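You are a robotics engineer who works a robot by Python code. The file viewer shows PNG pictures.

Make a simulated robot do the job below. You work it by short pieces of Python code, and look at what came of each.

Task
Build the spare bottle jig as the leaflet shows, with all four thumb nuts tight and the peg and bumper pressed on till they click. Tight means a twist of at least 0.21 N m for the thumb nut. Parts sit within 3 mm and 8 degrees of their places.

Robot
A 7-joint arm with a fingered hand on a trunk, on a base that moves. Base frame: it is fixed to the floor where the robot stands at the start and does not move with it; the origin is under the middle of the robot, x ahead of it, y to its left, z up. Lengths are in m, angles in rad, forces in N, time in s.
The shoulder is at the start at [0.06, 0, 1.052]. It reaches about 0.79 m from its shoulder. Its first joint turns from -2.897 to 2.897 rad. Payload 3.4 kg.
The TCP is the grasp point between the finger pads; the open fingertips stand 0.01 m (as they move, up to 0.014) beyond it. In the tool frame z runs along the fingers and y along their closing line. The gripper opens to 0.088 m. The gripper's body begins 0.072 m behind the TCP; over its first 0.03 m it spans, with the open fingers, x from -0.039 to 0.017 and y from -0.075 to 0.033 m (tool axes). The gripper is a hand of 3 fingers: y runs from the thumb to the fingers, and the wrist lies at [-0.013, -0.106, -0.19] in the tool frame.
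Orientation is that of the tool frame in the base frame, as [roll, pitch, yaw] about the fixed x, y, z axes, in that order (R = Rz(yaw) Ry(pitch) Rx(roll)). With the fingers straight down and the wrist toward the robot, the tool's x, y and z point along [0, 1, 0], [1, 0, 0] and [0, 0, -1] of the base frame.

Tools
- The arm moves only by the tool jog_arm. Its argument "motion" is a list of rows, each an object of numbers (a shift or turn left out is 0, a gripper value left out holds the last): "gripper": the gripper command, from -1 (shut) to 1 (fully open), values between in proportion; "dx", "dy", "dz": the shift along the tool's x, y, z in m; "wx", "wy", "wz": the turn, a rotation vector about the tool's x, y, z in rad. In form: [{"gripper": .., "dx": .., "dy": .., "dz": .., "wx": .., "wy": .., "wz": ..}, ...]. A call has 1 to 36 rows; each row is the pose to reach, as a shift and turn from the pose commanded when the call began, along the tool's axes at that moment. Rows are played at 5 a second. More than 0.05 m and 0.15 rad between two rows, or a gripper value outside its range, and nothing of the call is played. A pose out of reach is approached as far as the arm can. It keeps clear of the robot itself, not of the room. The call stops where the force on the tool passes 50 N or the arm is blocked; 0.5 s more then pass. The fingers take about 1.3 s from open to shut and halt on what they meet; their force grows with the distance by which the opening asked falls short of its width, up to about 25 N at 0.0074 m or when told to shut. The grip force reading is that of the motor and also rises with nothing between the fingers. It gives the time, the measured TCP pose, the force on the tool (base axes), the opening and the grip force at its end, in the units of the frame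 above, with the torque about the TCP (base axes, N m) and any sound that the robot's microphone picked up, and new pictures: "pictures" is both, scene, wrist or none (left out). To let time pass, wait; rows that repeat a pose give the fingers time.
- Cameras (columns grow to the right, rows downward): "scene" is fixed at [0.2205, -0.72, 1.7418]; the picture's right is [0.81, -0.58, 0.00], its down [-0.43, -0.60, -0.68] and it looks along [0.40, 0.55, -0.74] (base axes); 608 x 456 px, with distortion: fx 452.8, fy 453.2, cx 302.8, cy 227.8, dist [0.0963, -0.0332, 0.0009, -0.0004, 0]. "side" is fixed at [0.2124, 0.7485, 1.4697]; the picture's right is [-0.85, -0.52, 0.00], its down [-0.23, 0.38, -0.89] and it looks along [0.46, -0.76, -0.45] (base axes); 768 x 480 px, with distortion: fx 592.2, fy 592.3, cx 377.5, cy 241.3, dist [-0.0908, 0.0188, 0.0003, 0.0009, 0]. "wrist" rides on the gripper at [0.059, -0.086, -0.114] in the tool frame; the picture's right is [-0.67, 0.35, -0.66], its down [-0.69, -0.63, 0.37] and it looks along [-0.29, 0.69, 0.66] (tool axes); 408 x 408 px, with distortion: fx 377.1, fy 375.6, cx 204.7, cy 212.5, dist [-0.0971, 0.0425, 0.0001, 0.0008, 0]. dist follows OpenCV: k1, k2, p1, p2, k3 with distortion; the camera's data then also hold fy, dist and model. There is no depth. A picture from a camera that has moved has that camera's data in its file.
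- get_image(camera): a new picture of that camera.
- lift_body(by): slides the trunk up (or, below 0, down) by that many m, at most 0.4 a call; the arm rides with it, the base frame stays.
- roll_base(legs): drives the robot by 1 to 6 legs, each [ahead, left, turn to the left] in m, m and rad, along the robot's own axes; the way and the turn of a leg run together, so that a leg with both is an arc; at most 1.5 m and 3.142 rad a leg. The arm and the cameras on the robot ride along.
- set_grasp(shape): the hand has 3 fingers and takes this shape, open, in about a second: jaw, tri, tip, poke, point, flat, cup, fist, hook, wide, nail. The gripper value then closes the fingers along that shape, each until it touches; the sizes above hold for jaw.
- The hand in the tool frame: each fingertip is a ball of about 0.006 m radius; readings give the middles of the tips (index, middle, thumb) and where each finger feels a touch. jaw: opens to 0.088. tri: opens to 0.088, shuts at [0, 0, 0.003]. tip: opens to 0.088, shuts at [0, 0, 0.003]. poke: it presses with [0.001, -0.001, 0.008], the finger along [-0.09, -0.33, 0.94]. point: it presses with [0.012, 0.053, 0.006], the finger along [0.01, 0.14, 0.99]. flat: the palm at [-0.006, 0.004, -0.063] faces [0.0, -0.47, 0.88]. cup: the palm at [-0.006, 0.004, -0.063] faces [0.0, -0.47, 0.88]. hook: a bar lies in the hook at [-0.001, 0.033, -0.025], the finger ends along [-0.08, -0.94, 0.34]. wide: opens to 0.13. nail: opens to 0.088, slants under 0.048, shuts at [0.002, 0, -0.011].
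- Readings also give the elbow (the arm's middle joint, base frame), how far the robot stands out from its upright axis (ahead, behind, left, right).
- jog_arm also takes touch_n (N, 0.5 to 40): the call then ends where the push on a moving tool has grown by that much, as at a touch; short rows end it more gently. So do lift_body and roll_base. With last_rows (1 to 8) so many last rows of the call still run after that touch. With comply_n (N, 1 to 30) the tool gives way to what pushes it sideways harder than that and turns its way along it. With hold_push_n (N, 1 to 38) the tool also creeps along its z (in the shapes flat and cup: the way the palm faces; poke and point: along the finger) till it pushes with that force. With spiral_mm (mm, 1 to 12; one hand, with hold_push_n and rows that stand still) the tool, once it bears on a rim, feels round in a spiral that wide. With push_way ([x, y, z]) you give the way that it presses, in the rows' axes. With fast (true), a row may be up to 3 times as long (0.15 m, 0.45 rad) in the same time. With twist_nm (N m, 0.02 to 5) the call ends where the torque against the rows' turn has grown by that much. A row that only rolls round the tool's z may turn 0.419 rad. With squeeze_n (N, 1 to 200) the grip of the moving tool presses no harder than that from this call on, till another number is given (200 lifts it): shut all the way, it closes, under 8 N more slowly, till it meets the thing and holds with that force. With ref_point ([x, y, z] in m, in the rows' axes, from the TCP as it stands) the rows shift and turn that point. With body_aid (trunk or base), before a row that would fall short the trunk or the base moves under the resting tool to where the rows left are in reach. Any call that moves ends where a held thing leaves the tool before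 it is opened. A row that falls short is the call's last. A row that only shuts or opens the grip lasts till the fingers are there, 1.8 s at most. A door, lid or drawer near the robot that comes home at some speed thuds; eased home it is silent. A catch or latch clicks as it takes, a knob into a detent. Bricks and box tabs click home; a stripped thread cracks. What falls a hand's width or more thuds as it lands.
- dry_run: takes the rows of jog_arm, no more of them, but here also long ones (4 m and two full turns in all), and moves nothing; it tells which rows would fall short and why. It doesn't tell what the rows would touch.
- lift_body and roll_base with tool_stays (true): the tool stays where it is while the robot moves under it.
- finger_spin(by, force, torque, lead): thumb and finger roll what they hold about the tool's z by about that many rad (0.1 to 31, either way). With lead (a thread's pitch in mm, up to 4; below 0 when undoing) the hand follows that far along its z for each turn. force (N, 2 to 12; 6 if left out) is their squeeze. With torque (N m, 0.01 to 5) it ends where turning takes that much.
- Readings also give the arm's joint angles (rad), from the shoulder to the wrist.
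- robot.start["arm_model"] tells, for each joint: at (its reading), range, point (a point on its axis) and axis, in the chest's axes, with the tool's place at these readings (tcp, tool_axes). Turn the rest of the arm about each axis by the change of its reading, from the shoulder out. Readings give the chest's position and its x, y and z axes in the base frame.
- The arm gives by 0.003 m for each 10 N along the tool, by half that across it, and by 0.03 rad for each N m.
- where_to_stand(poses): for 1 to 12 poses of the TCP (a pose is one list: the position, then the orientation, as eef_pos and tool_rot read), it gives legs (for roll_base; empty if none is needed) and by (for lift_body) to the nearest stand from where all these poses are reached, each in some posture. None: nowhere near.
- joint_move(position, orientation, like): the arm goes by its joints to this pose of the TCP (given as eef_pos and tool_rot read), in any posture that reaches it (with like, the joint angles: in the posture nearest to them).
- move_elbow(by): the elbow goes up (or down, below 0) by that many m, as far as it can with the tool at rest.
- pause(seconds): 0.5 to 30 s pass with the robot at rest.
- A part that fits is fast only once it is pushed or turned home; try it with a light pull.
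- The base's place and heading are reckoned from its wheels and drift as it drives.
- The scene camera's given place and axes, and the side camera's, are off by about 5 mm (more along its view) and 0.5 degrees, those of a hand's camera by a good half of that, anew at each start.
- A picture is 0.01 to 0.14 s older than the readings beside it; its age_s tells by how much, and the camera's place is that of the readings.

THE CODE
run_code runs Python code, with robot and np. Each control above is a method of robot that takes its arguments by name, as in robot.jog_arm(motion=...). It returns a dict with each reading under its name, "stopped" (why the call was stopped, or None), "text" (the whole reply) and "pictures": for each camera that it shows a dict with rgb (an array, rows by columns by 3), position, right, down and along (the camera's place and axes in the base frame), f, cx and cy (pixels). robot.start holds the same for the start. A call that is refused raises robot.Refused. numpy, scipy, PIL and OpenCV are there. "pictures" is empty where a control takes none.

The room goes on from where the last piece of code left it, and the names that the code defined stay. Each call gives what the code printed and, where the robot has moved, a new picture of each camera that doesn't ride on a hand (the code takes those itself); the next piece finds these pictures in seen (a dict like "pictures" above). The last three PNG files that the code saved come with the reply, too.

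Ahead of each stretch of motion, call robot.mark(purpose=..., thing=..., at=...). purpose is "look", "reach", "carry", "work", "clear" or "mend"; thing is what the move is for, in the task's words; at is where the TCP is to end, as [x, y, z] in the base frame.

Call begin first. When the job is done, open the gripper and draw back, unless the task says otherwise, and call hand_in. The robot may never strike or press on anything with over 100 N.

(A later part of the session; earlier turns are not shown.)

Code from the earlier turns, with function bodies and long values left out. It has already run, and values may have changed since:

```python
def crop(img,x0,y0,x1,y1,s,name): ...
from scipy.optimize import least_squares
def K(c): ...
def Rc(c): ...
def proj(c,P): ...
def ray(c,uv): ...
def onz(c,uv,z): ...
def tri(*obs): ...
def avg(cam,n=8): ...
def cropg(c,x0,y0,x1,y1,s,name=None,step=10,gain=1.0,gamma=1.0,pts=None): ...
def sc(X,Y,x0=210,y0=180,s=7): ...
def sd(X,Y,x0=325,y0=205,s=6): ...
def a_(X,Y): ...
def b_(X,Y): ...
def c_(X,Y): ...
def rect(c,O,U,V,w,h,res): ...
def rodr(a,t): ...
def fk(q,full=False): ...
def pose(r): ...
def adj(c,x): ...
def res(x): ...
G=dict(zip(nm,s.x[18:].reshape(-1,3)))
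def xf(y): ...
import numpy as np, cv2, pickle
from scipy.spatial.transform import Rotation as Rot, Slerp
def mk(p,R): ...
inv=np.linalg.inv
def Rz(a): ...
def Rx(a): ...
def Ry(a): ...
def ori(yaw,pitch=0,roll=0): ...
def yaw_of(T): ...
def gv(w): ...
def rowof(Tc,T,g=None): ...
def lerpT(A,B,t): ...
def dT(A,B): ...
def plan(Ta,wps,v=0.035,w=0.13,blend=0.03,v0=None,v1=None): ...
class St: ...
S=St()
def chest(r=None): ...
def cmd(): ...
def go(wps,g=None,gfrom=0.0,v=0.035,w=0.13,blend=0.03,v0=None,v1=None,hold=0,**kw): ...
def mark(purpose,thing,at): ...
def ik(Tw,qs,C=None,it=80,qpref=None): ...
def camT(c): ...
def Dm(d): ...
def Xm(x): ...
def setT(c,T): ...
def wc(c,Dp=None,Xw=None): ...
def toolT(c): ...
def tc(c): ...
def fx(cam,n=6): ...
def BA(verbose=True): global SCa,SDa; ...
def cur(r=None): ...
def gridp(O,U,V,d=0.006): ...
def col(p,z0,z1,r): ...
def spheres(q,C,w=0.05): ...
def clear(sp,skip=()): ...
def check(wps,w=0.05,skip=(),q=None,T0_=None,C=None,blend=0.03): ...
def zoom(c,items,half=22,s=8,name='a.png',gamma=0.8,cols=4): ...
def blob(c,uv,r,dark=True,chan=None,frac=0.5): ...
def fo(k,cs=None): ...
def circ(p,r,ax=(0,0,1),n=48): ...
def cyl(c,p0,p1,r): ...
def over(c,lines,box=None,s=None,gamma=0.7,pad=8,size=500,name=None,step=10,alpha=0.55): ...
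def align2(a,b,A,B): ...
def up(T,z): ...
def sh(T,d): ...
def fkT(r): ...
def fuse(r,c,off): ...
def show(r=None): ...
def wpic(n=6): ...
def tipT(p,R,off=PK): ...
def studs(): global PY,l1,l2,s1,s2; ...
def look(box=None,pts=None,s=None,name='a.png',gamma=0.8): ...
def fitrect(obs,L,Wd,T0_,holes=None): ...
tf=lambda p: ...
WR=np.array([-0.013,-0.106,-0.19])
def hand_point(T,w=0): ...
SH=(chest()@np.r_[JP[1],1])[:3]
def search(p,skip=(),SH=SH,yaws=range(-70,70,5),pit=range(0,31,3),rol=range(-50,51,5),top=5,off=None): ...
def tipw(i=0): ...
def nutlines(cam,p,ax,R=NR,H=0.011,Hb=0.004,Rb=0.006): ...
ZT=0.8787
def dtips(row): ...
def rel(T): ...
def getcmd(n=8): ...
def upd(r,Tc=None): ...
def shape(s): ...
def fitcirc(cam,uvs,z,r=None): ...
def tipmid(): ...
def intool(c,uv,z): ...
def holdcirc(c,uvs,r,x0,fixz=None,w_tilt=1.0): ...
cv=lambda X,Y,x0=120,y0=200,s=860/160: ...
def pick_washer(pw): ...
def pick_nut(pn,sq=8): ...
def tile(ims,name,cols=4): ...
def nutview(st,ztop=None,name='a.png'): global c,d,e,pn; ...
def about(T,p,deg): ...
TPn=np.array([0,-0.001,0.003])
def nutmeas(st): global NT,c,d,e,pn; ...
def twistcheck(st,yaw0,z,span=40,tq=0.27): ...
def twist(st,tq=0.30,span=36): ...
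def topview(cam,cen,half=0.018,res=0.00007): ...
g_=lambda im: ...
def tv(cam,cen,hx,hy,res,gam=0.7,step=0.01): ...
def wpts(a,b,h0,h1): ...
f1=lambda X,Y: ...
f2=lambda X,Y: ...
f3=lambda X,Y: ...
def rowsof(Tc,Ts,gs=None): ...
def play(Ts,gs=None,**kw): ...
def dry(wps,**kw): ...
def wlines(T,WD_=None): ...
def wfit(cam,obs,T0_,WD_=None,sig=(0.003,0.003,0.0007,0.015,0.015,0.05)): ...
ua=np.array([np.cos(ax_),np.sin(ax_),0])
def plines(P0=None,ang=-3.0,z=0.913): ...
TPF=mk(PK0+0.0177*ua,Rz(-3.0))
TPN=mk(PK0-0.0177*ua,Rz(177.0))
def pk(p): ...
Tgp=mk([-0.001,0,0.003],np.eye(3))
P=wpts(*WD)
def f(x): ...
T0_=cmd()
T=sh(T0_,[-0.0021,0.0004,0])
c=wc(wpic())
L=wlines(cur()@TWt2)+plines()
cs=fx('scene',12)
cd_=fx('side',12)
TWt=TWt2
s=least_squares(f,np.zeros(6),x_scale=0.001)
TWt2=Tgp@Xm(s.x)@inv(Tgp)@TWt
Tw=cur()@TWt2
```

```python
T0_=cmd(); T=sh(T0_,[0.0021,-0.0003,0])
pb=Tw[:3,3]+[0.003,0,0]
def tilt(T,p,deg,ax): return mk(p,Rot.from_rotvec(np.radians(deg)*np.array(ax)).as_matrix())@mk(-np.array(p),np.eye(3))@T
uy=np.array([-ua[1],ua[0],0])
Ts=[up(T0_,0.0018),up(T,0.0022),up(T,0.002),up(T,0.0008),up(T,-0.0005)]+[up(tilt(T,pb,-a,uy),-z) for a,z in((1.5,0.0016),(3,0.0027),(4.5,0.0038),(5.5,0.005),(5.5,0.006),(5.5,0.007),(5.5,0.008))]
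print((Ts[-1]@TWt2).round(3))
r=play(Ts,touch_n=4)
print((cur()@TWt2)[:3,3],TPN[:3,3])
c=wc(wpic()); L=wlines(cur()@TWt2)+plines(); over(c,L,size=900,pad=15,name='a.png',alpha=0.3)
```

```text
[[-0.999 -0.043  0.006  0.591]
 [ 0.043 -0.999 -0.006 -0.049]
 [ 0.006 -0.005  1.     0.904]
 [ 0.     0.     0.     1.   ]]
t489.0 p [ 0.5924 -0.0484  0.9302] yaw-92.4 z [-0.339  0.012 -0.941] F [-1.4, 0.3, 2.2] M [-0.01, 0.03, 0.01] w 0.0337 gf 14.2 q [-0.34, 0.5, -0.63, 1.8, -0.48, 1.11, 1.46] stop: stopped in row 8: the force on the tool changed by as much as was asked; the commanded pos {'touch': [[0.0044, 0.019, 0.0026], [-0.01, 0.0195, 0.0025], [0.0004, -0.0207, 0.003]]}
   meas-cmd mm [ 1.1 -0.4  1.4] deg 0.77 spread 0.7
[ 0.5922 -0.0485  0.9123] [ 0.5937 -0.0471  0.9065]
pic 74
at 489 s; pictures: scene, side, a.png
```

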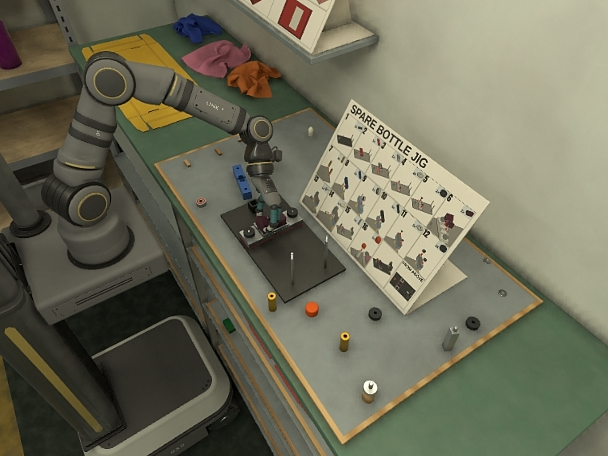

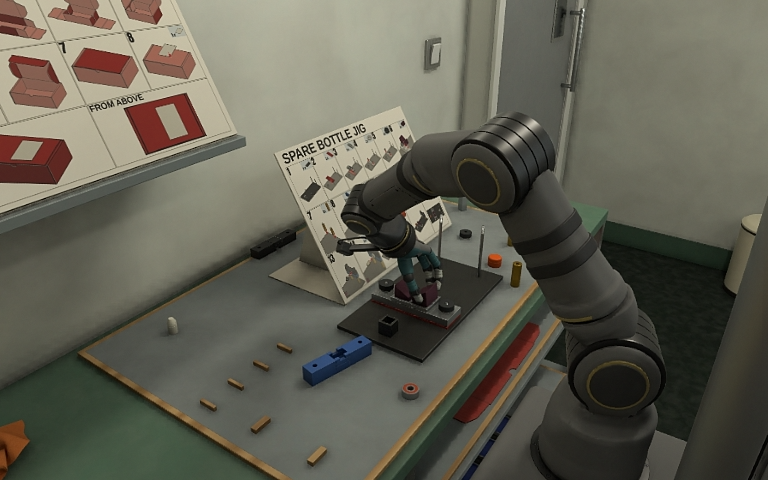

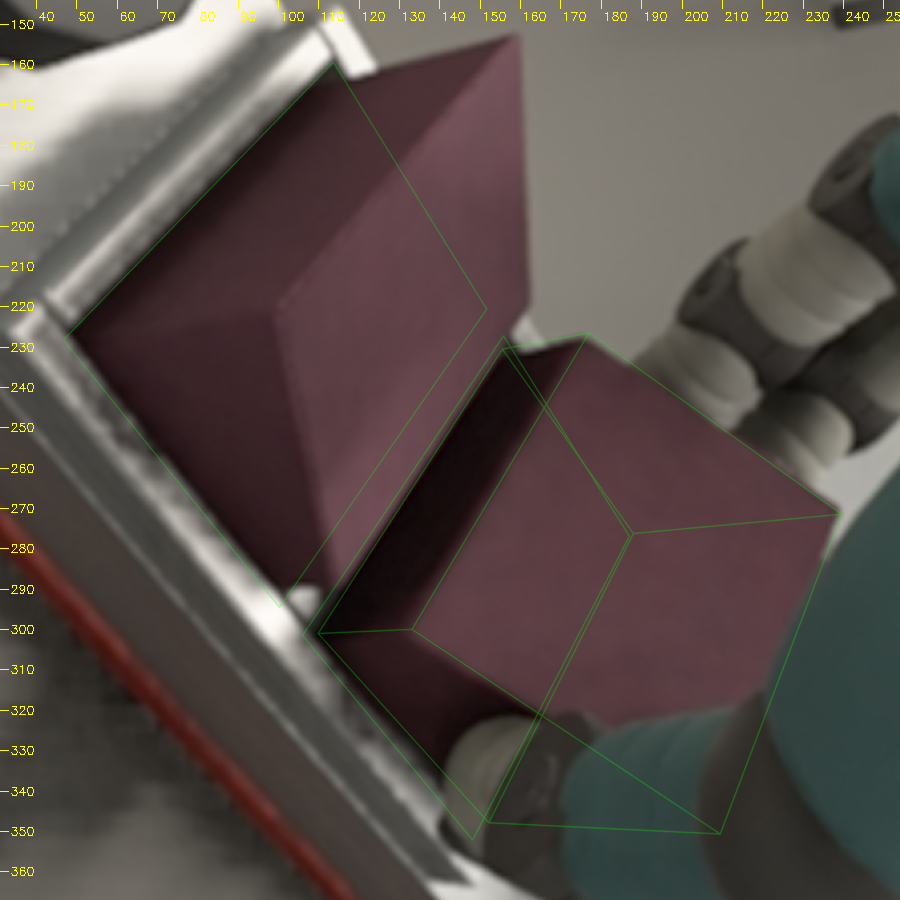

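```python
cs2=fx('scene',12); cd2=fx('side',12)
tile([cropg(cs,245,205,295,245,15,step=5,gamma=0.7),cropg(cd_,395,275,445,315,15,step=5,gamma=0.6),cropg(cs2,245,205,295,245,15,step=5,gamma=0.7),cropg(cd2,395,275,445,315,15,step=5,gamma=0.6)],'a.png',2)
tile([cropg(wc(73),95,210,185,340,8,step=10,gamma=0.4),cropg(c,95,210,185,340,8,step=10,gamma=0.4)],'b.png')
r=robot.pause(seconds=0.5); print(r['text'])
```

```text
time_s: 489.5
eef_pos: [0.5935, -0.0478, 0.9304]
tool_rot: [3.136, 0.339, -0.046]
wrist_force: [-0.9, -1.2, 2.2]
mean force: [-0.71, -0.5, 2.11]
wrist_torque: [0.02, 0.02, 0.01]
grip_width: 0.0336
gripper_force: 14.3
shape: jaw
fingertips: [[0.004, 0.0238, 0.0026], [-0.0102, 0.0227, 0.0029], [0.0003, -0.0241, 0.0023]]
touch: [[0.0038, 0.0196, 0.0027], [-0.0095, 0.0195, 0.0029], [0.0009, -0.0208, 0.0033]]
joint angles: [-0.347, 0.497, -0.634, 1.81, -0.482, 1.101, 1.468]
elbow: [0.4014, 0.1713, 1.2652]
trunk travel left (down, up): [-0.525, 0.065]
robot x, y, heading: [0.1973, 0.149, -0.049]
stands out: [0.525, 0.266, 0.279, 0.273]
chest position: [0.1954, 0.1516, 1.0519]
chest axes: [[0.9988, -0.0486, 0.0004], [0.0486, 0.9988, -0.0004], [-0.0003, 0.0005, 1.0]]
at 490 s; pictures: scene, side, a.png, b.png
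```

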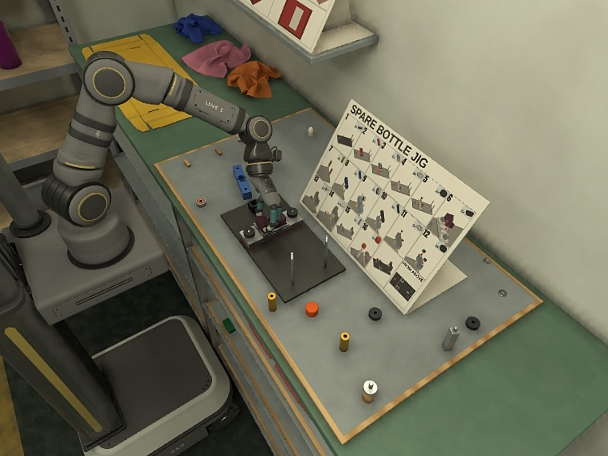

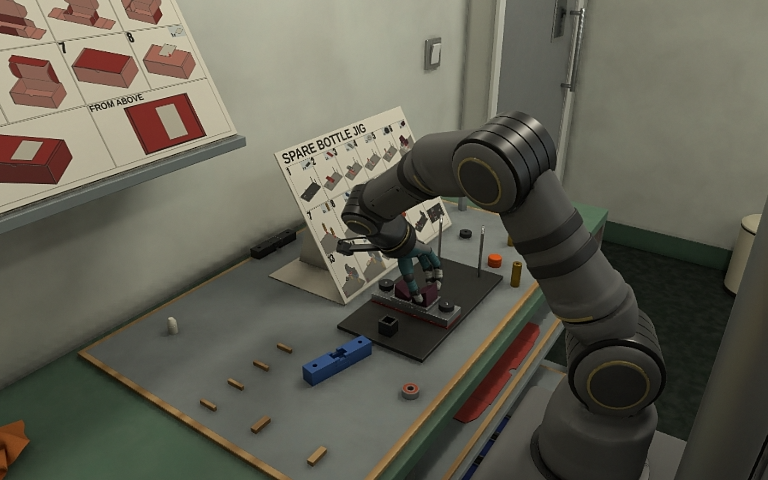

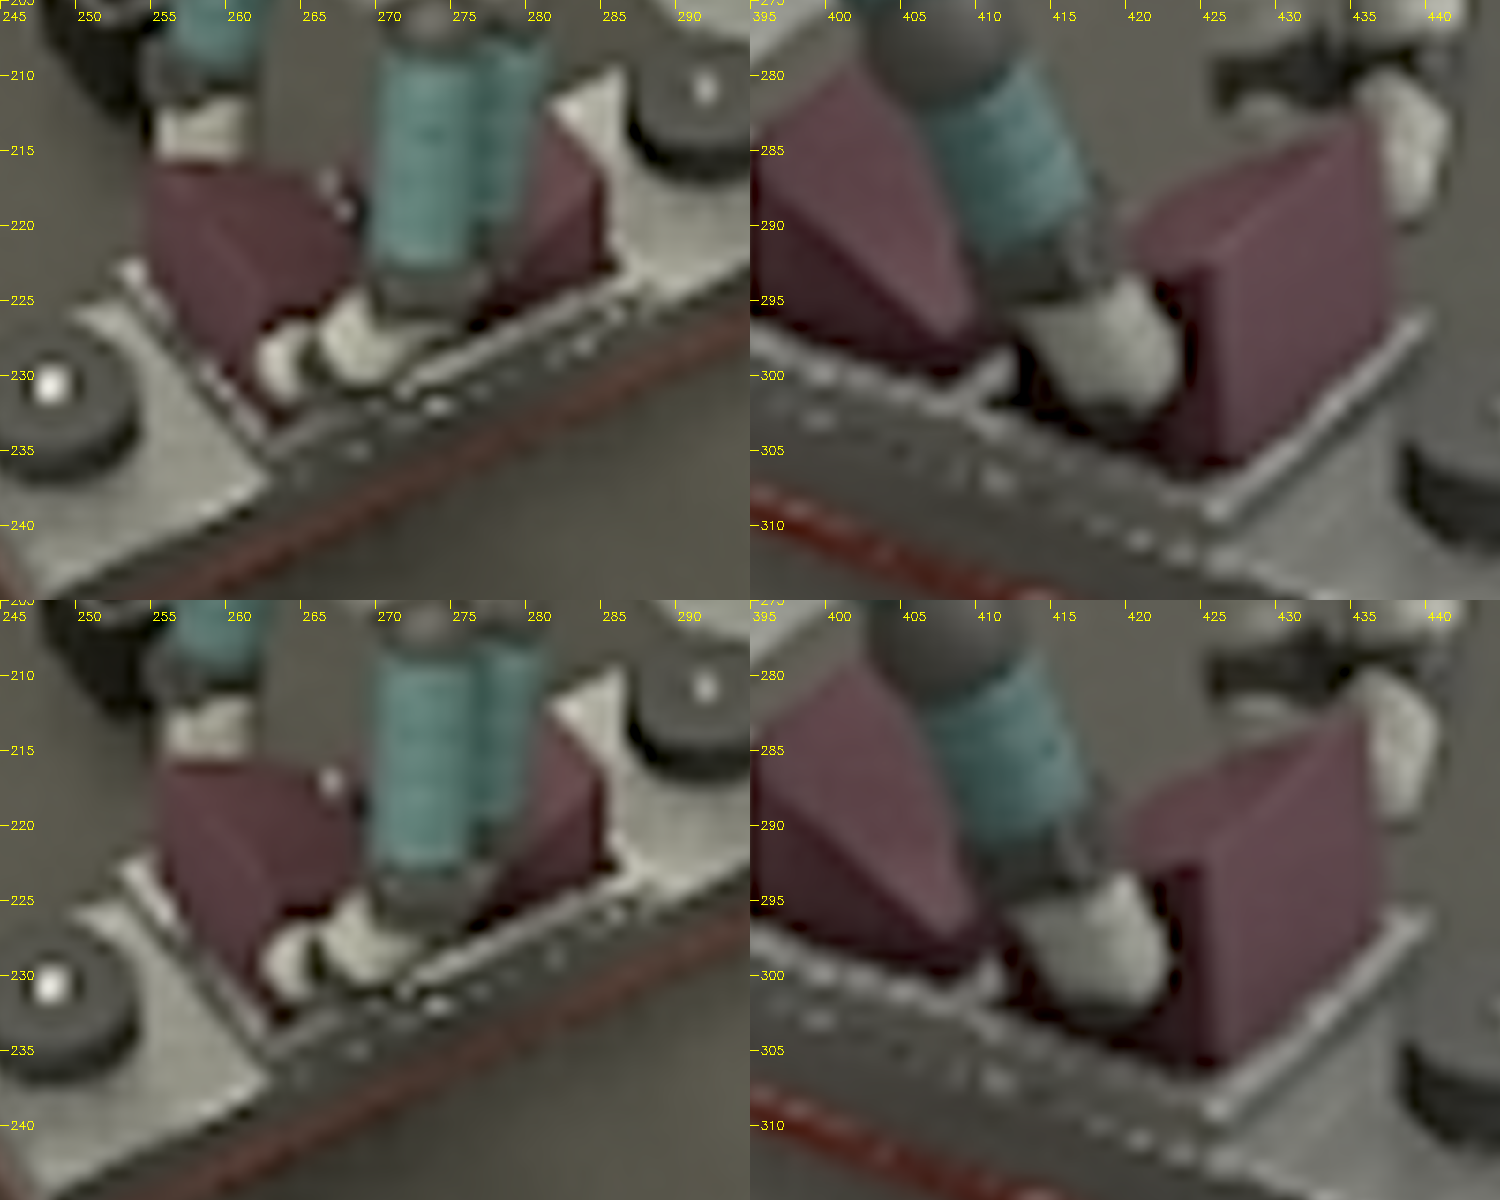

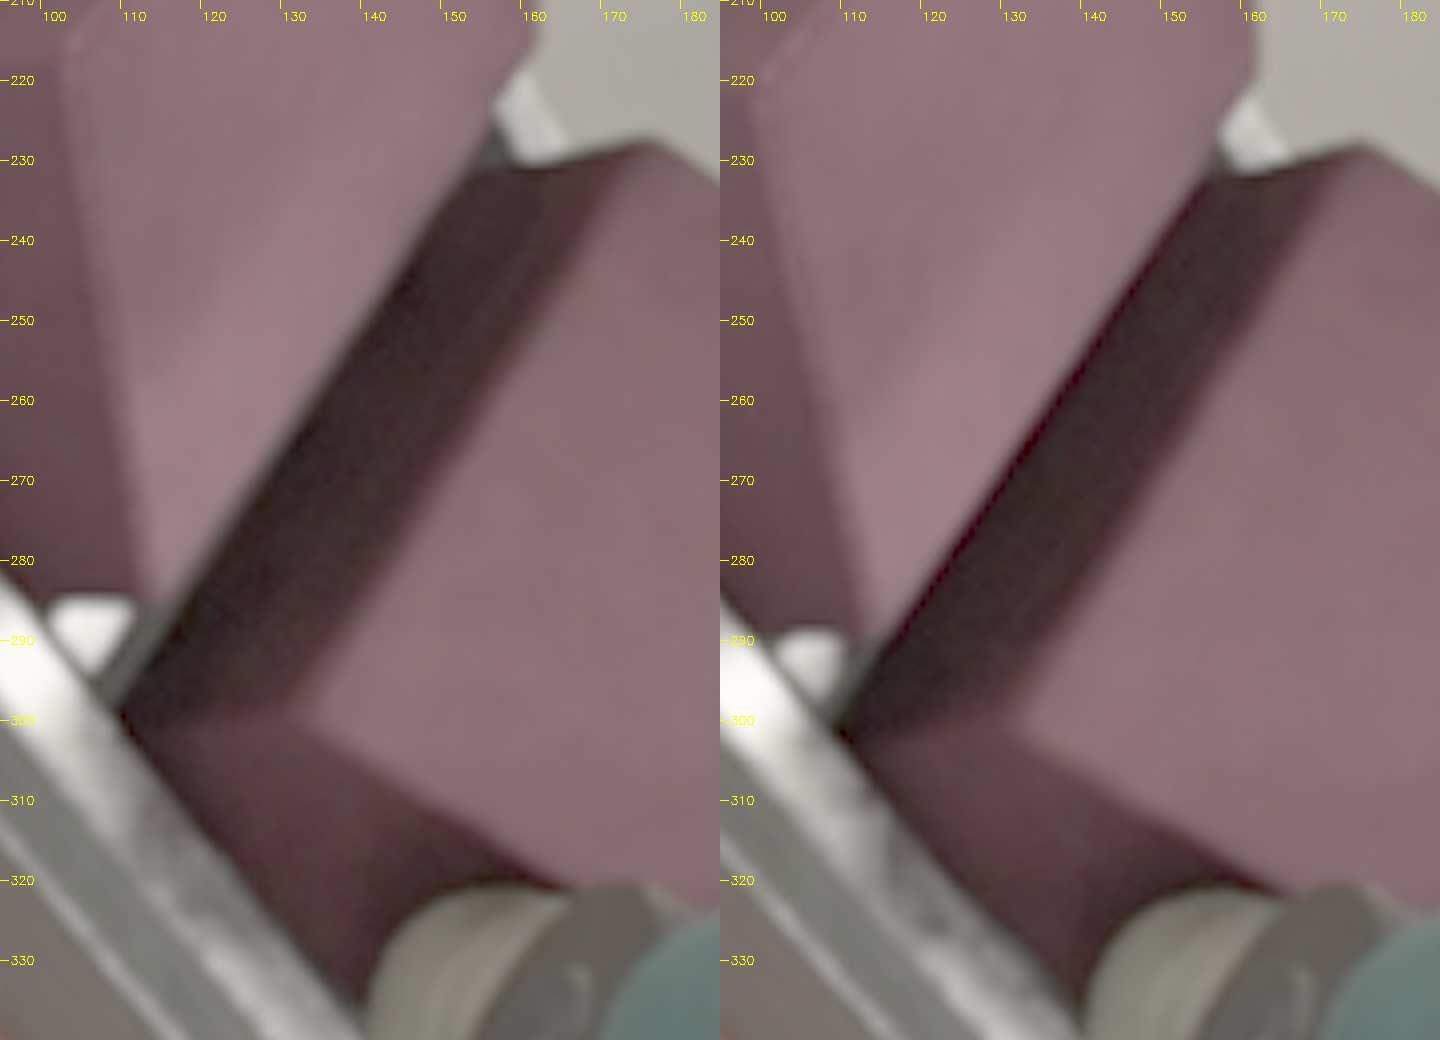

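```python
upd(r)
T0_=cmd(); T=sh(T0_,[0.0020,-0.0002,0])
Ts=[up(T0_,0.0022),up(T0_,0.0026),up(T,0.0026),up(T,0.0026),up(T,0.0024)]+[up(T,z) for z in(0.0015,0.0005,-0.0005)]+[up(tilt(T,pb,-a,uy),-z) for a,z in((1,0.0015),(2,0.0025),(3,0.0035),(4,0.0045),(4,0.0055),(4,0.0065),(4,0.0075))]
r=play(Ts,touch_n=4)
print((cur()@TWt2)[:3,3],TPN[:3,3])
c=wc(wpic()); L=wlines(cur()@TWt2)+plines(); over(c,L,size=900,pad=15,name='a.png',alpha=0.3)
```

```text
t489.5 p [ 0.5925 -0.0482  0.9309] yaw-92.3 z [-0.332  0.008 -0.943] F [-0.9, -1.2, 2.2] M [0.02, 0.02, 0.01] w 0.0336 gf 14.3 q [-0.35, 0.5, -0.63, 1.81, -0.48, 1.1, 1.47] stop: - {'mean force': [-0.71, -0.5, 2.11], 'touch': [[0.0038, 0.0196, 0.0027], [-0.0095, 0.0195, 0.0029], [0.0009, -0.0208, 0.0033]]}
   meas-cmd mm [1.1 0.1 1.9] deg 0.34 spread 0.7
t493.1 p [ 0.5925 -0.0482  0.9254] yaw-92.4 z [-0.261  0.007 -0.965] F [-1.2, 0.4, 0.8] M [0.03, 0.03, 0.01] w 0.0332 gf 13.8 q [-0.36, 0.46, -0.65, 1.87, -0.5, 1.02, 1.53] stop: stopped in row 15: the force on the tool changed by as much as was asked; the commanded po {'touch': [[0.0044, 0.0205, 0.0029], [-0.0085, 0.0196, 0.0033], [-0.0005, -0.0209, 0.0024]]}
   meas-cmd mm [0.  0.2 1.2] deg 0.08 spread 0.6
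[ 0.5938 -0.0484  0.9075] [ 0.5937 -0.0471  0.9065]
pic 75
at 493 s; pictures: scene, side, a.png
```

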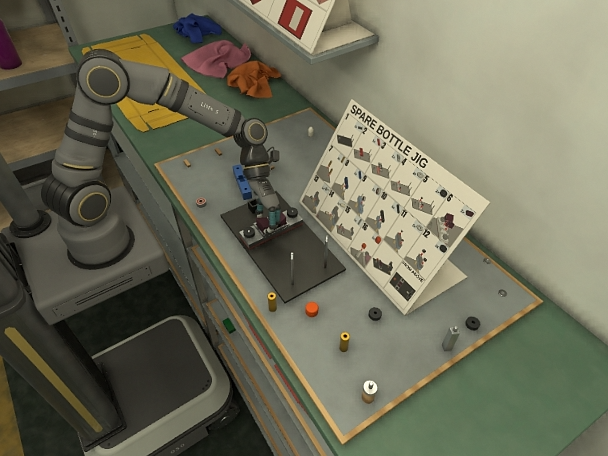

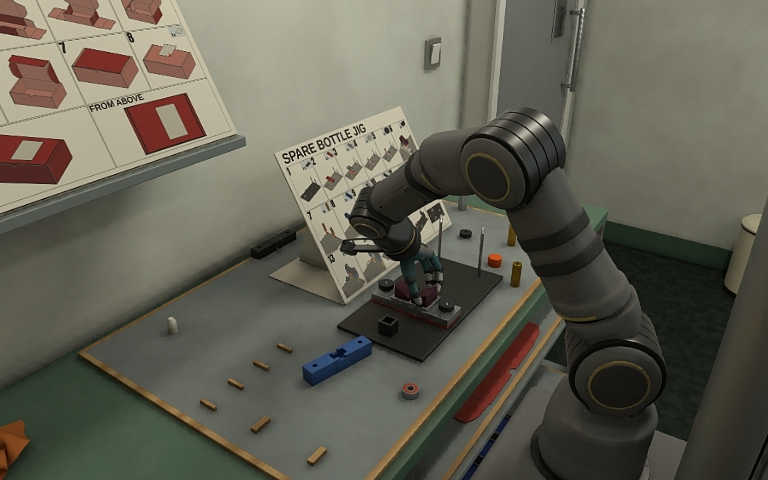

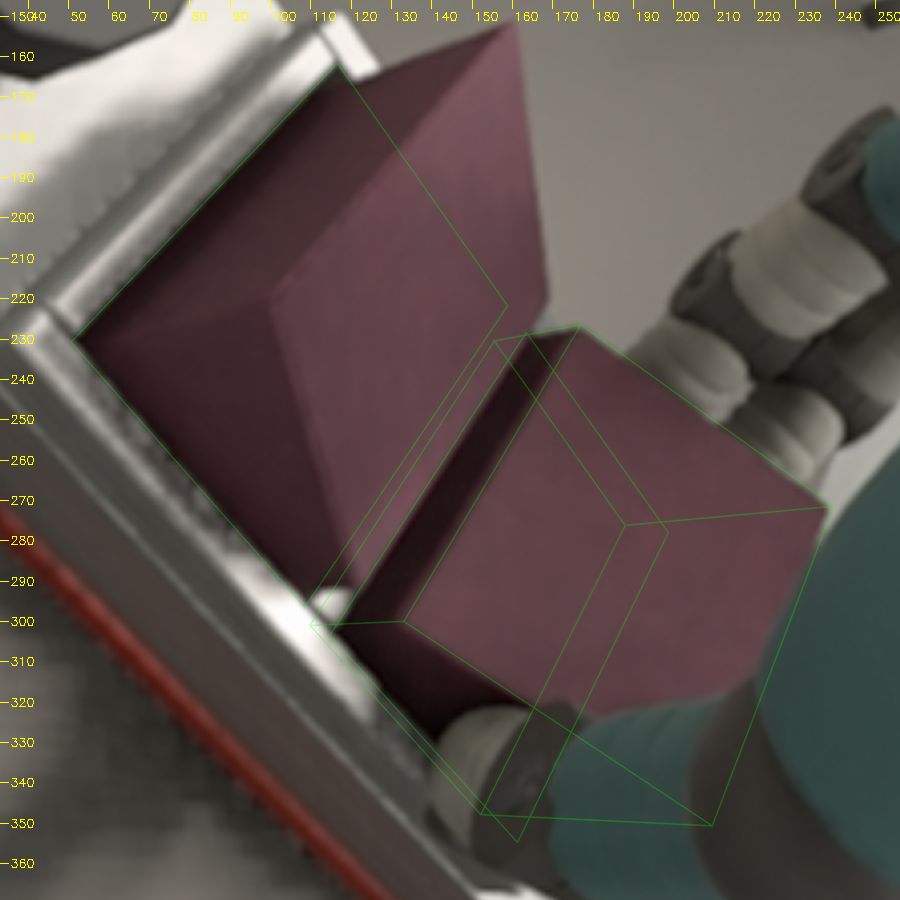

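```python
Tc0=cmd()
sp1=np.r_[G['sp1'][:2],0.928]; sp2=np.r_[G['sp2'][:2],0.928]
TPp=np.array([0.0,0.0,0.003]); print(TPn)
RO=27
for yw in (-80,-95,-110):
    Tg1=tipT(sp1-[0,0,0.010],ori(yw,0,RO),TPn)
    wps=[up(Tc0,0.035),mk([0.53,-0.10,0.985],ori((yw-92)/2,0,5)),mk([0.49,-0.19,0.98],ori(yw,0,RO-4)),up(Tg1,0.04)]
    print('yaw',yw); q=check(wps,0.06); q=check([Tg1],0.03,q=q,T0_=wps[-1],skip=('sp1',))
    for st in (l1,l2):
        Tp=tipT(np.r_[st[:2],0.9383-0.010],ori(yw,0,RO),TPn)
        check([up(Tp,0.12),Tp],0.03,q=q,T0_=up(Tp,0.13),skip=('sp1',))
    Tg2=tipT(sp2-[0,0,0.010],ori(yw,0,RO),TPn); check([Tg2],0.03,q=q,T0_=up(Tg2,0.1),skip=('sp1','sp2'))
```

```text
[ 0.    -0.001  0.003]
yaw -80
rows 11 ikerr 0.0000 q [-0.78 -0.43 -1.8   2.18 -0.98  0.17  1.22] [(0.043, 'l1', 'finger', 5), (0.052, 'sock', 'thumb', 0), (0.055, 'sp1', 'thumb', 10), (0.06, 's1', 'thumb', 0)]
rows 3 ikerr 0.0000 q [-1.24 -0.33 -2.33  2.21 -1.03 -0.05  1.35] [(0.055, 'table', 'finger', 2), (0.073, 'l1', 'thumb', 0), (0.127, 'sp2', 'finger', 2), (0.152, 's1', 'cam', 2)]
rows 6 ikerr 0.0000 q [-1.57 -0.31 -2.45  2.14 -1.82  0.07  2.32] [(0.016, 'l1', 'thumb', 3), (0.065, 'table', 'finger', 5), (0.087, 'l2', 'finger', 2), (0.129, 'sp2', 'finger', 5)]
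rows 6 ikerr 0.0000 q [-1.77 -0.55 -2.4   1.86 -1.5   0.33  2.01] [(0.006, 'l1', 'flange', 5), (0.015, 'l2', 'thumb', 3), (0.065, 'table', 'finger', 5), (0.09, 'leaf', 'finger', 5)]
rows 6 ikerr 0.0000 q [-1.39 -1.12 -2.04  1.29 -1.19  0.53  0.98] [(0.043, 'spindle', 'finger', 5), (0.055, 'table', 'finger', 5), (0.078, 'l1', 'cam', 5), (0.118, 'l2', 'cam', 5)]
yaw -95
rows 10 ikerr 0.0000 q [ 0.61  0.09 -0.43  2.23  0.05  0.05  0.71] [(0.05, 'l1', 'finger', 5), (0.053, 'sock', 'thumb', 0), (0.055, 'sp1', 'thumb', 9), (0.061, 's1', 'thumb', 0)]
rows 3 ikerr 0.0000 q [ 0.87  0.19 -0.16  2.26  0.06 -0.09  0.69] [(0.055, 'table', 'finger', 2), (0.067, 'l1', 'thumb', 0), (0.134, 'sp2', 'finger', 2), (0.143, 's1', 'cam', 2)]
rows 6 ikerr 0.0000 q [ 0.08  0.31 -0.79  2.17 -0.22 -0.    1.24] [(0.016, 'l1', 'thumb', 3), (0.065, 'table', 'finger', 5), (0.093, 'l2', 'thumb', 2), (0.12, 's1', 'flange', 5)]
rows 6 ikerr 0.0000 q [-0.03  0.59 -0.82  1.86  0.36  0.15  0.89] [(0.015, 'l2', 'thumb', 3), (0.021, 'l1', 'palm', 5), (0.065, 'table', 'finger', 5), (0.076, 'prop', 'cam', 5)]
rows 6 ikerr 0.0000 q [ 1.06  0.75 -0.02  1.38  0.03  0.23  0.68] [(0.044, 'spindle', 'finger', 5), (0.055, 'table', 'finger', 5), (0.075, 'l1', 'cam', 5), (0.1, 'l2', 'cam', 5)]
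yaw -110
rows 11 ikerr 0.0000 q [-0.12  0.17 -1.06  2.23 -0.97  0.2   2.05] [(0.052, 'sock', 'thumb', 0), (0.055, 'sp1', 'thumb', 10), (0.056, 'l1', 'finger', 5), (0.06, 's1', 'thumb', 0)]
rows 3 ikerr 0.0000 q [-0.15  0.41 -1.13  2.26 -0.97 -0.02  2.2 ] [(0.055, 'table', 'finger', 2), (0.059, 'l1', 'thumb', 0), (0.125, 'l2', 'cam', 2), (0.14, 's1', 'cam', 2)]
rows 6 ikerr 0.0000 q [-0.15  0.4  -0.94  2.13 -0.83  0.2   2.17] [(0.016, 'l1', 'thumb', 3), (0.065, 'table', 'finger', 5), (0.087, 'l2', 'thumb', 2), (0.106, 's1', 'flange', 5)]
rows 6 ikerr 0.0000 q [ 0.    0.58 -0.69  1.79 -0.56  0.37  2.01] [(0.015, 'l2', 'thumb', 3), (0.029, 'l1', 'palm', 4), (0.065, 'table', 'finger', 5), (0.068, 'prop', 'cam', 5)]
rows 6 ikerr 0.0000 q [ 0.88  0.75 -0.16  1.39 -0.52  0.31  1.52] [(0.049, 'spindle', 'finger', 5), (0.055, 'table', 'finger', 5), (0.06, 'l1', 'wrist', 5), (0.09, 'l2', 'cam', 5)]
at 493 s; pictures: none, as the robot has not moved
```

```python
def ev(T,w=0.03,skip=(),q=None,n=3):
    q=np.array(S.r['joint angles']) if q is None else q; C=chest()
    for k in range(4): q,e=ik(T,q,C,30)
    cl=clear(spheres(q,C,w),skip); L=np.linalg.norm(T[:3,:3]@WR+T[:3,3]-SH)
    return 'e%.4f L%.3f q%s %s'%(e,L,q.round(2).tolist(),[(round(float(a),3),b,c_) for a,b,c_ in cl[:n]])
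for nm,p,sk in (('sp1',sp1-[0,0,0.01],('sp1',)),('l1',np.r_[l1[:2],0.9283],('sp1','l1')),('l2',np.r_[l2[:2],0.9283],('sp1','l2')),('sp2',sp2-[0,0,0.01],('sp1','sp2'))):
    for yw in (-160,-140,-125,-60,-45,-30,-10):
        print(nm,yw,ev(tipT(p,ori(yw,0,RO),TPn),skip=sk,n=2))
```

```text
sp1 -160 e0.0000 L0.395 q[-0.13, 0.68, -0.95, 1.87, -0.34, 0.81, 2.45] [(0.032, 'l1', 'flange'), (0.055, 'table', 'finger')]
sp1 -140 e0.0000 L0.350 q[-0.18, 0.53, -1.01, 2.08, -0.58, 0.49, 2.36] [(0.044, 'l1', 'thumb'), (0.055, 'table', 'finger')]
sp1 -125 e0.0000 L0.324 q[-0.19, 0.46, -1.08, 2.2, -0.78, 0.24, 2.29] [(0.052, 'l1', 'thumb'), (0.055, 'table', 'finger')]
sp1 -60 e0.0000 L0.357 q[2.31, 0.8, 1.26, 2.05, -0.63, 0.26, 0.35] [(0.055, 'table', 'finger'), (0.069, 'l1', 'finger')]
sp1 -45 e0.0000 L0.391 q[1.33, 0.44, 0.05, 1.89, 1.12, 0.74, -1.23] [(0.055, 'table', 'finger'), (0.061, 'l1', 'finger')]
sp1 -30 e0.0000 L0.428 q[1.12, 0.56, -0.23, 1.71, 1.1, 1.04, -1.34] [(0.052, 'l1', 'finger'), (0.055, 'table', 'finger')]
sp1 -10 e0.0000 L0.477 q[1.07, 0.74, -0.3, 1.43, 1.01, 1.34, -1.45] [(0.039, 'l1', 'finger'), (0.055, 'table', 'finger')]
l1 -160 e0.0000 L0.438 q[-0.15, 0.77, -0.9, 1.66, -0.24, 0.99, 2.45] [(0.051, 'l2', 'cam'), (0.065, 'table', 'finger')]
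l1 -140 e0.0000 L0.390 q[-0.22, 0.61, -0.93, 1.9, -0.44, 0.66, 2.33] [(0.065, 'table', 'finger'), (0.069, 'l2', 'cam')]
l1 -125 e0.0000 L0.360 q[-0.24, 0.51, -0.97, 2.04, -0.6, 0.42, 2.23] [(0.065, 'table', 'finger'), (0.08, 'l2', 'thumb')]
l1 -60 e0.0000 L0.363 q[1.93, 0.54, 1.01, 2.02, 0.06, 0.16, -0.04] [(0.065, 'table', 'finger'), (0.075, 'l2', 'finger')]
l1 -45 e0.0000 L0.394 q[1.54, 0.47, 0.5, 1.88, 0.88, 0.51, -0.95] [(0.065, 'table', 'finger'), (0.066, 'l2', 'finger')]
l1 -30 e0.0000 L0.430 q[1.25, 0.54, 0.14, 1.7, 0.95, 0.84, -1.14] [(0.056, 'l2', 'finger'), (0.065, 'table', 'finger')]
l1 -10 e0.0000 L0.480 q[1.11, 0.71, -0.04, 1.41, 0.89, 1.18, -1.27] [(0.045, 'l2', 'finger'), (0.065, 'table', 'finger')]
l2 -160 e0.0000 L0.518 q[-0.01, 1.03, -0.82, 1.14, -0.1, 1.25, 2.41] [(0.033, 'prop', 'flange'), (0.037, 'l1', 'finger')]
l2 -140 e0.0000 L0.469 q[-0.1, 0.84, -0.82, 1.48, -0.25, 0.87, 2.24] [(0.034, 'l1', 'knuckle'), (0.047, 'prop', 'flange')]
l2 -125 e0.0000 L0.437 q[-0.12, 0.72, -0.81, 1.66, -0.35, 0.6, 2.1] [(0.032, 'l1', 'knuckle'), (0.065, 'table', 'finger')]
l2 -60 e0.0000 L0.416 q[1.38, 0.58, 0.64, 1.77, 0.03, 0.17, 0.18] [(-0.009, 'l1', 'flange'), (0.065, 'table', 'finger')]
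l2 -45 e0.0000 L0.442 q[1.45, 0.69, 0.69, 1.63, 0.32, 0.38, -0.37] [(-0.007, 'l1', 'flange'), (0.065, 'table', 'finger')]
l2 -30 e0.0000 L0.475 q[1.35, 0.77, 0.55, 1.44, 0.49, 0.66, -0.7] [(0.006, 'l1', 'flange'), (0.064, 'leaf', 'finger')]
l2 -10 e0.0000 L0.525 q[1.18, 0.93, 0.37, 1.09, 0.54, 1.07, -0.93] [(0.031, 'l1', 'flange'), (0.057, 'leaf', 'finger')]
sp2 -160 e0.0000 L0.558 q[0.53, 1.22, -0.77, 0.73, -0.06, 1.16, 2.13] [(0.047, 'l2', 'wrist'), (0.054, 'l1', 'fore')]
sp2 -140 e0.0000 L0.516 q[0.46, 1.0, -0.71, 1.15, -0.14, 0.71, 1.88] [(0.041, 'l1', 'wrist'), (0.055, 'table', 'finger')]
sp2 -125 e0.0000 L0.494 q[0.53, 0.88, -0.6, 1.32, -0.16, 0.45, 1.61] [(0.042, 'l1', 'wrist'), (0.055, 'table', 'finger')]
sp2 -60 e0.0000 L0.533 q[1.51, 1.04, 0.6, 1.01, 0.1, 0.62, -0.23] [(0.047, 'spindle', 'finger'), (0.055, 'table', 'finger')]
sp2 -45 e0.0000 L0.567 q[1.41, 1.24, 0.55, 0.58, 0.2, 0.99, -0.49] [(0.046, 'spindle', 'knuckle'), (0.055, 'table', 'finger')]
sp2 -30 e0.0268 L0.604 q[1.3, 1.41, 0.47, 0.22, 0.28, 1.3, -0.67] [(0.052, 'table', 'finger'), (0.064, 'spindle', 'knuckle')]
sp2 -10 e0.0722 L0.654 q[1.32, 1.32, 0.37, 0.4, 0.36, 1.44, -0.96] [(0.042, 'table', 'finger'), (0.1, 'spindle', 'palm')]
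at 493 s; pictures: none, as the robot has not moved
```

```python
YS=-138
Tc0=cmd()
Tg1=tipT(sp1-[0,0,0.010],ori(YS,0,RO),TPn)
wps=[up(Tc0,0.035),mk([0.525,-0.10,0.985],ori(-120,0,0)),mk([0.485,-0.19,0.985],ori(YS,0,RO-6)),up(Tg1,0.04)]
q=check(wps,0.088); dry(wps)
mark('clear','wedge',up(Tc0,0.035))
r=play([Tc0],[gv(0.052)])
mark('reach','spacer',Tg1)
r=go(wps,v0=0.012,v1=0.012)
r=shape('tip')
c=wc(wpic()); cs=fx('scene'); cd_=fx('side')
def tube(cam,p0,p1,r_=0.008): return cyl(cam,np.array(p0),np.array(p1),r_)
Ls=lambda cam: tube(cam,np.r_[sp1[:2],ZT],sp1)
tile([over(c,Ls(c),size=700,pad=25),over(cs,Ls(cs),size=700,pad=10),over(cs,wlines(TPF)+wlines(TPN),size=700,pad=10,alpha=0.3),over(cd_,wlines(TPF)+wlines(TPN),size=700,pad=10,alpha=0.3)],'a.png',2)
```

```text
rows 13 ikerr 0.0000 q [-0.18  0.35 -1.    2.07 -0.72  0.6   2.35] [(0.034, 'l1', 'thumb', 12), (0.047, 'sock', 'thumb', 0), (0.06, 'sp1', 'thumb', 12), (0.065, 's1', 'thumb', 0)]
every row is in reach
fingertips at the last pose, as now bent (base frame): [[0.475, -0.254, 0.96], [0.467, -0.245, 0.954], [0.508, -0.22, 0.959]]
t494.4 p [ 0.5926 -0.0477  0.9252] yaw-92.4 z [-0.259  0.007 -0.966] F [0.0, -0.1, 0.5] M [0.0, 0.01, -0.02] w 0.0531 gf 0.0 q [-0.37, 0.46, -0.65, 1.88, -0.5, 1.02, 1.53] stop: - {'mean force': [-1.03, 0.13, 0.44]}
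   meas-cmd mm [0.1 0.7 1.1] deg 0.08 spread 0.5
t497.4 p [ 0.4888 -0.2341  0.9622] yaw-137.9 z [ 0.302 -0.332 -0.894] F [0.1, 0.0, 0.3] M [-0.03, -0.03, -0.03] w 0.053 gf 0.1 q [-0.18, 0.34, -0.98, 2.07, -0.73, 0.61, 2.35] stop: - {}
   meas-cmd mm [0.1 1.2 1.2] deg 0.38 spread 0.4
t498.3 p [ 0.4884 -0.2339  0.962 ] yaw-137.9 z [ 0.301 -0.332 -0.894] F [-0.8, -0.1, 0.4] M [0.03, -0.03, -0.02] w 0.0777 gf 0.0 q [-0.18, 0.34, -0.98, 2.08, -0.73, 0.61, 2.35] stop: - {}
   meas-cmd mm [-0.4  1.4  1. ] deg 0.37 spread 2.3
pic 76
at 499 s; pictures: scene, side, a.png
```

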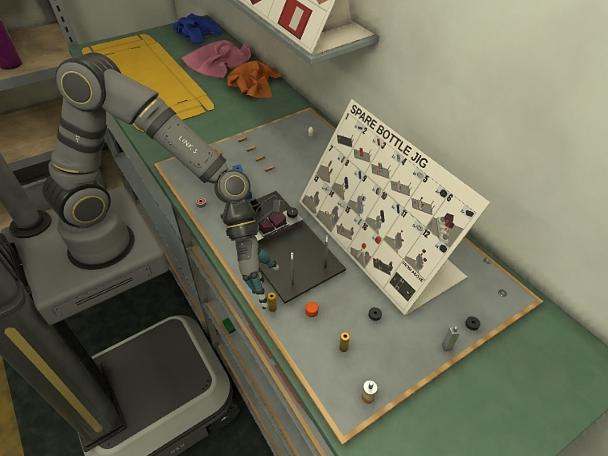

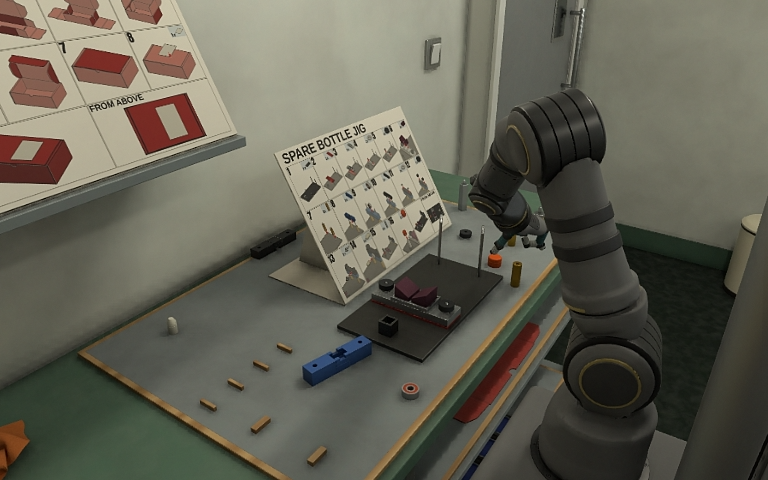

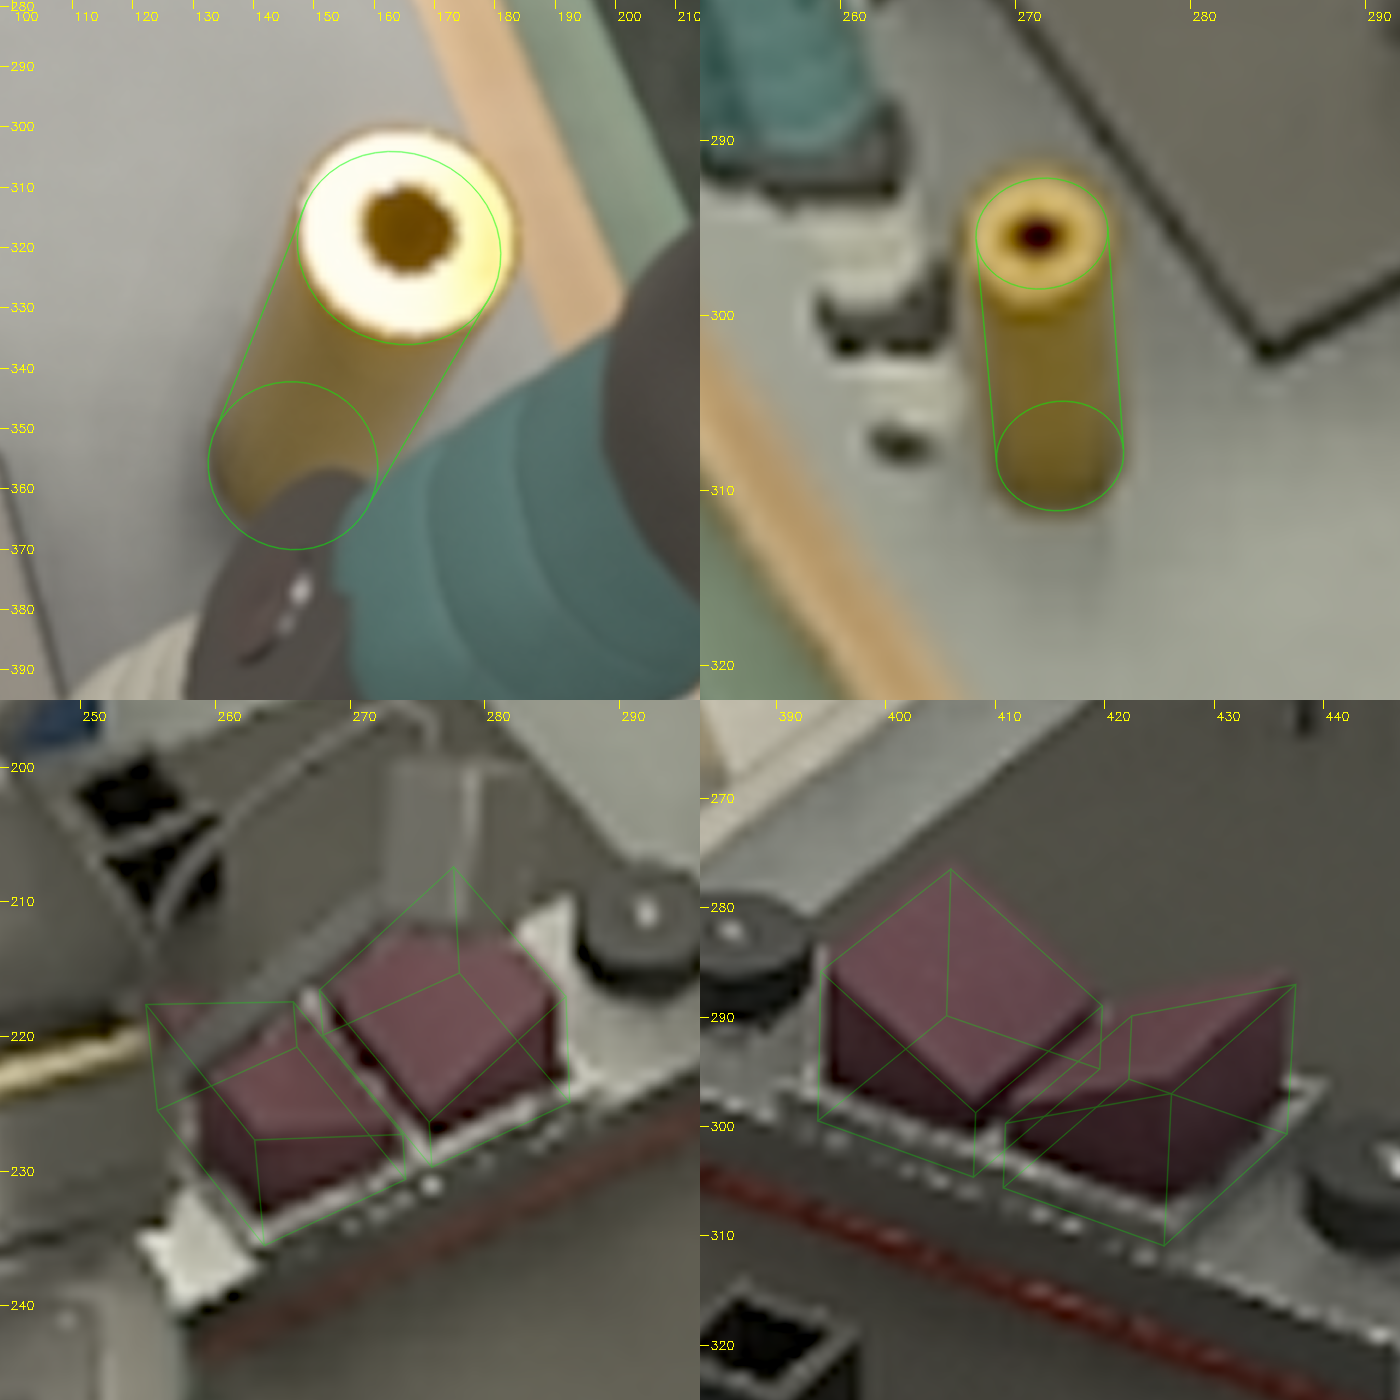

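```python
pa,e=tri((c,np.array([165.7,317.1])),(cs,np.array([271.3,295.5]))); print(pa,e)
print(onz(c,(165.7,317.1),0.928),onz(c,(165.7,317.1),0.929),onz(cs,(271.3,295.5),0.929))
zoom(cd_,[('sp1',proj(cd_,sp1)[0]),('l1',proj(cd_,l1)[0]),('l2',proj(cd_,l2)[0])],half=20,s=12,name='a.png')
zoom(cs,[('sp2',proj(cs,sp2)[0]),('l1',proj(cs,l1)[0]),('l2',proj(cs,l2)[0])],half=20,s=12,name='b.png')
```

```text
[ 0.4895 -0.2364  0.9288] [array([0.1, 0. ]), array([0., 0.])]
[ 0.4892 -0.2367  0.928 ] [ 0.4896 -0.2363  0.929 ] [ 0.4894 -0.2365  0.929 ]
at 499 s; pictures: a.png, b.png
```

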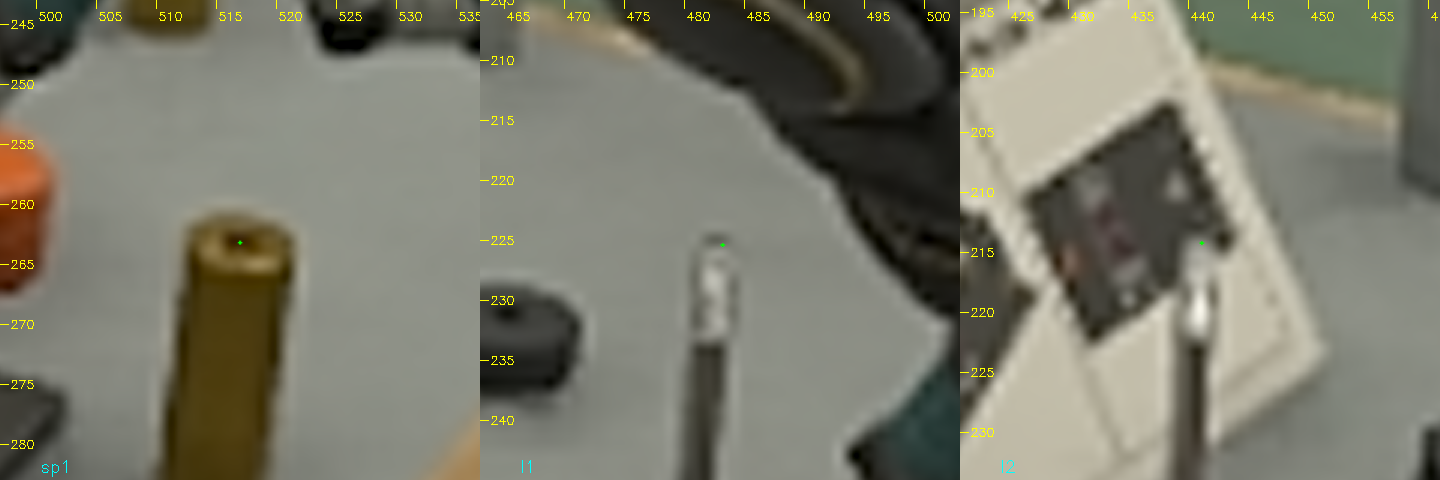

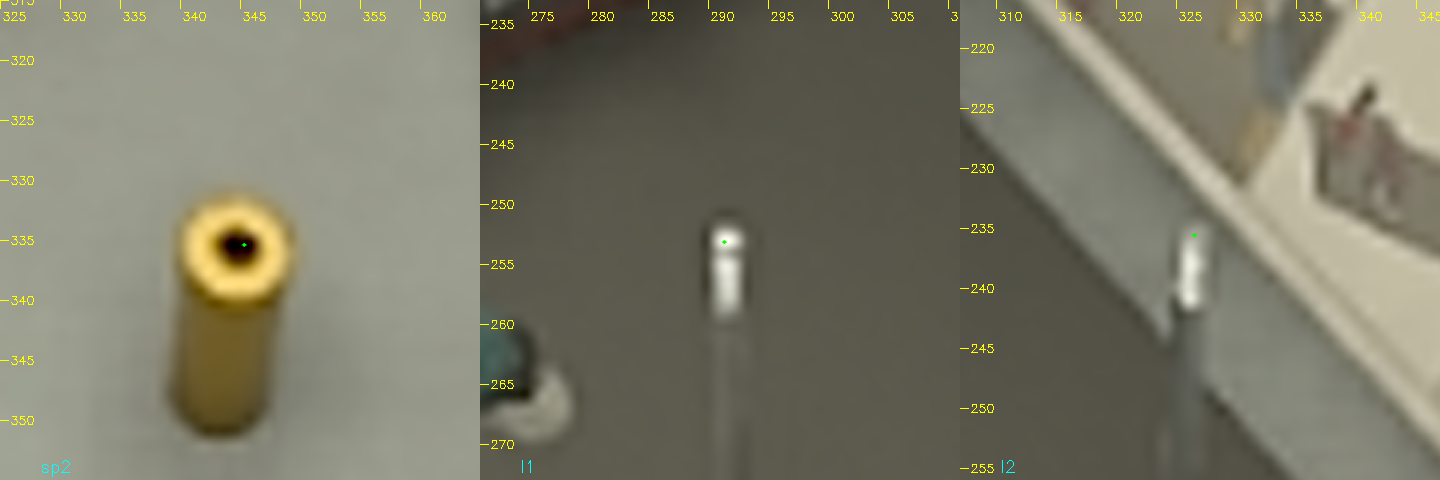

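```python
l1f,e1=tri((cs,np.array([291.6,253.0])),(cd_,np.array([482.5,225.6]))); l2f,e2=tri((cs,np.array([326.4,235.7])),(cd_,np.array([441.0,214.6]))); print(l1f,e1,l2f,e2,l1,l2)
sp1=np.array([0.4895,-0.2364,0.9288])
off=(cur()-cmd())[:3,3]; print(off)
Tg1=sh(tipT(sp1-[0,0,0.011],ori(YS,0,RO),TPn),-np.array([0,0.0008,0.0008]))
r=go([up(Tg1,0.02),Tg1],g=gv(0.034),v=0.010,v0=0.006,v1=0.004)
c=wc(wpic()); print(r['fingertips'],(inv(cur())@np.r_[sp1-[0,0,0.011],1])[:3])
over(c,tube(c,np.r_[sp1[:2],ZT],sp1),size=800,pad=50,name='a.png')
```

```text
[ 0.559  -0.2143  0.9993] [array([ 0., -0.]), array([0., 0.])] [ 0.6482 -0.2191  0.9992] [array([ 0., -0.]), array([0., 0.])] [ 0.5579 -0.2148  0.9999] [ 0.6481 -0.2194  0.9999]
[-0.0004  0.0014  0.001 ]
t500.4 p [ 0.4877 -0.2372  0.9208] yaw-137.9 z [ 0.301 -0.332 -0.894] F [-0.7, 0.3, 0.5] M [0.02, 0.05, -0.01] w 0.0343 gf 0.0 q [-0.12, 0.48, -0.94, 2.09, -0.7, 0.48, 2.41] stop: - {}
   meas-cmd mm [-0.1 -0.3  1.1] deg 0.38 spread 0.6
pic 77
[[0.0005, 0.0227, 0.0033], [-0.0077, -0.0023, -0.039], [-0.0006, -0.0239, 0.003]] [-0.0008 -0.0018  0.0029]
at 500 s; pictures: scene, side, a.png
```

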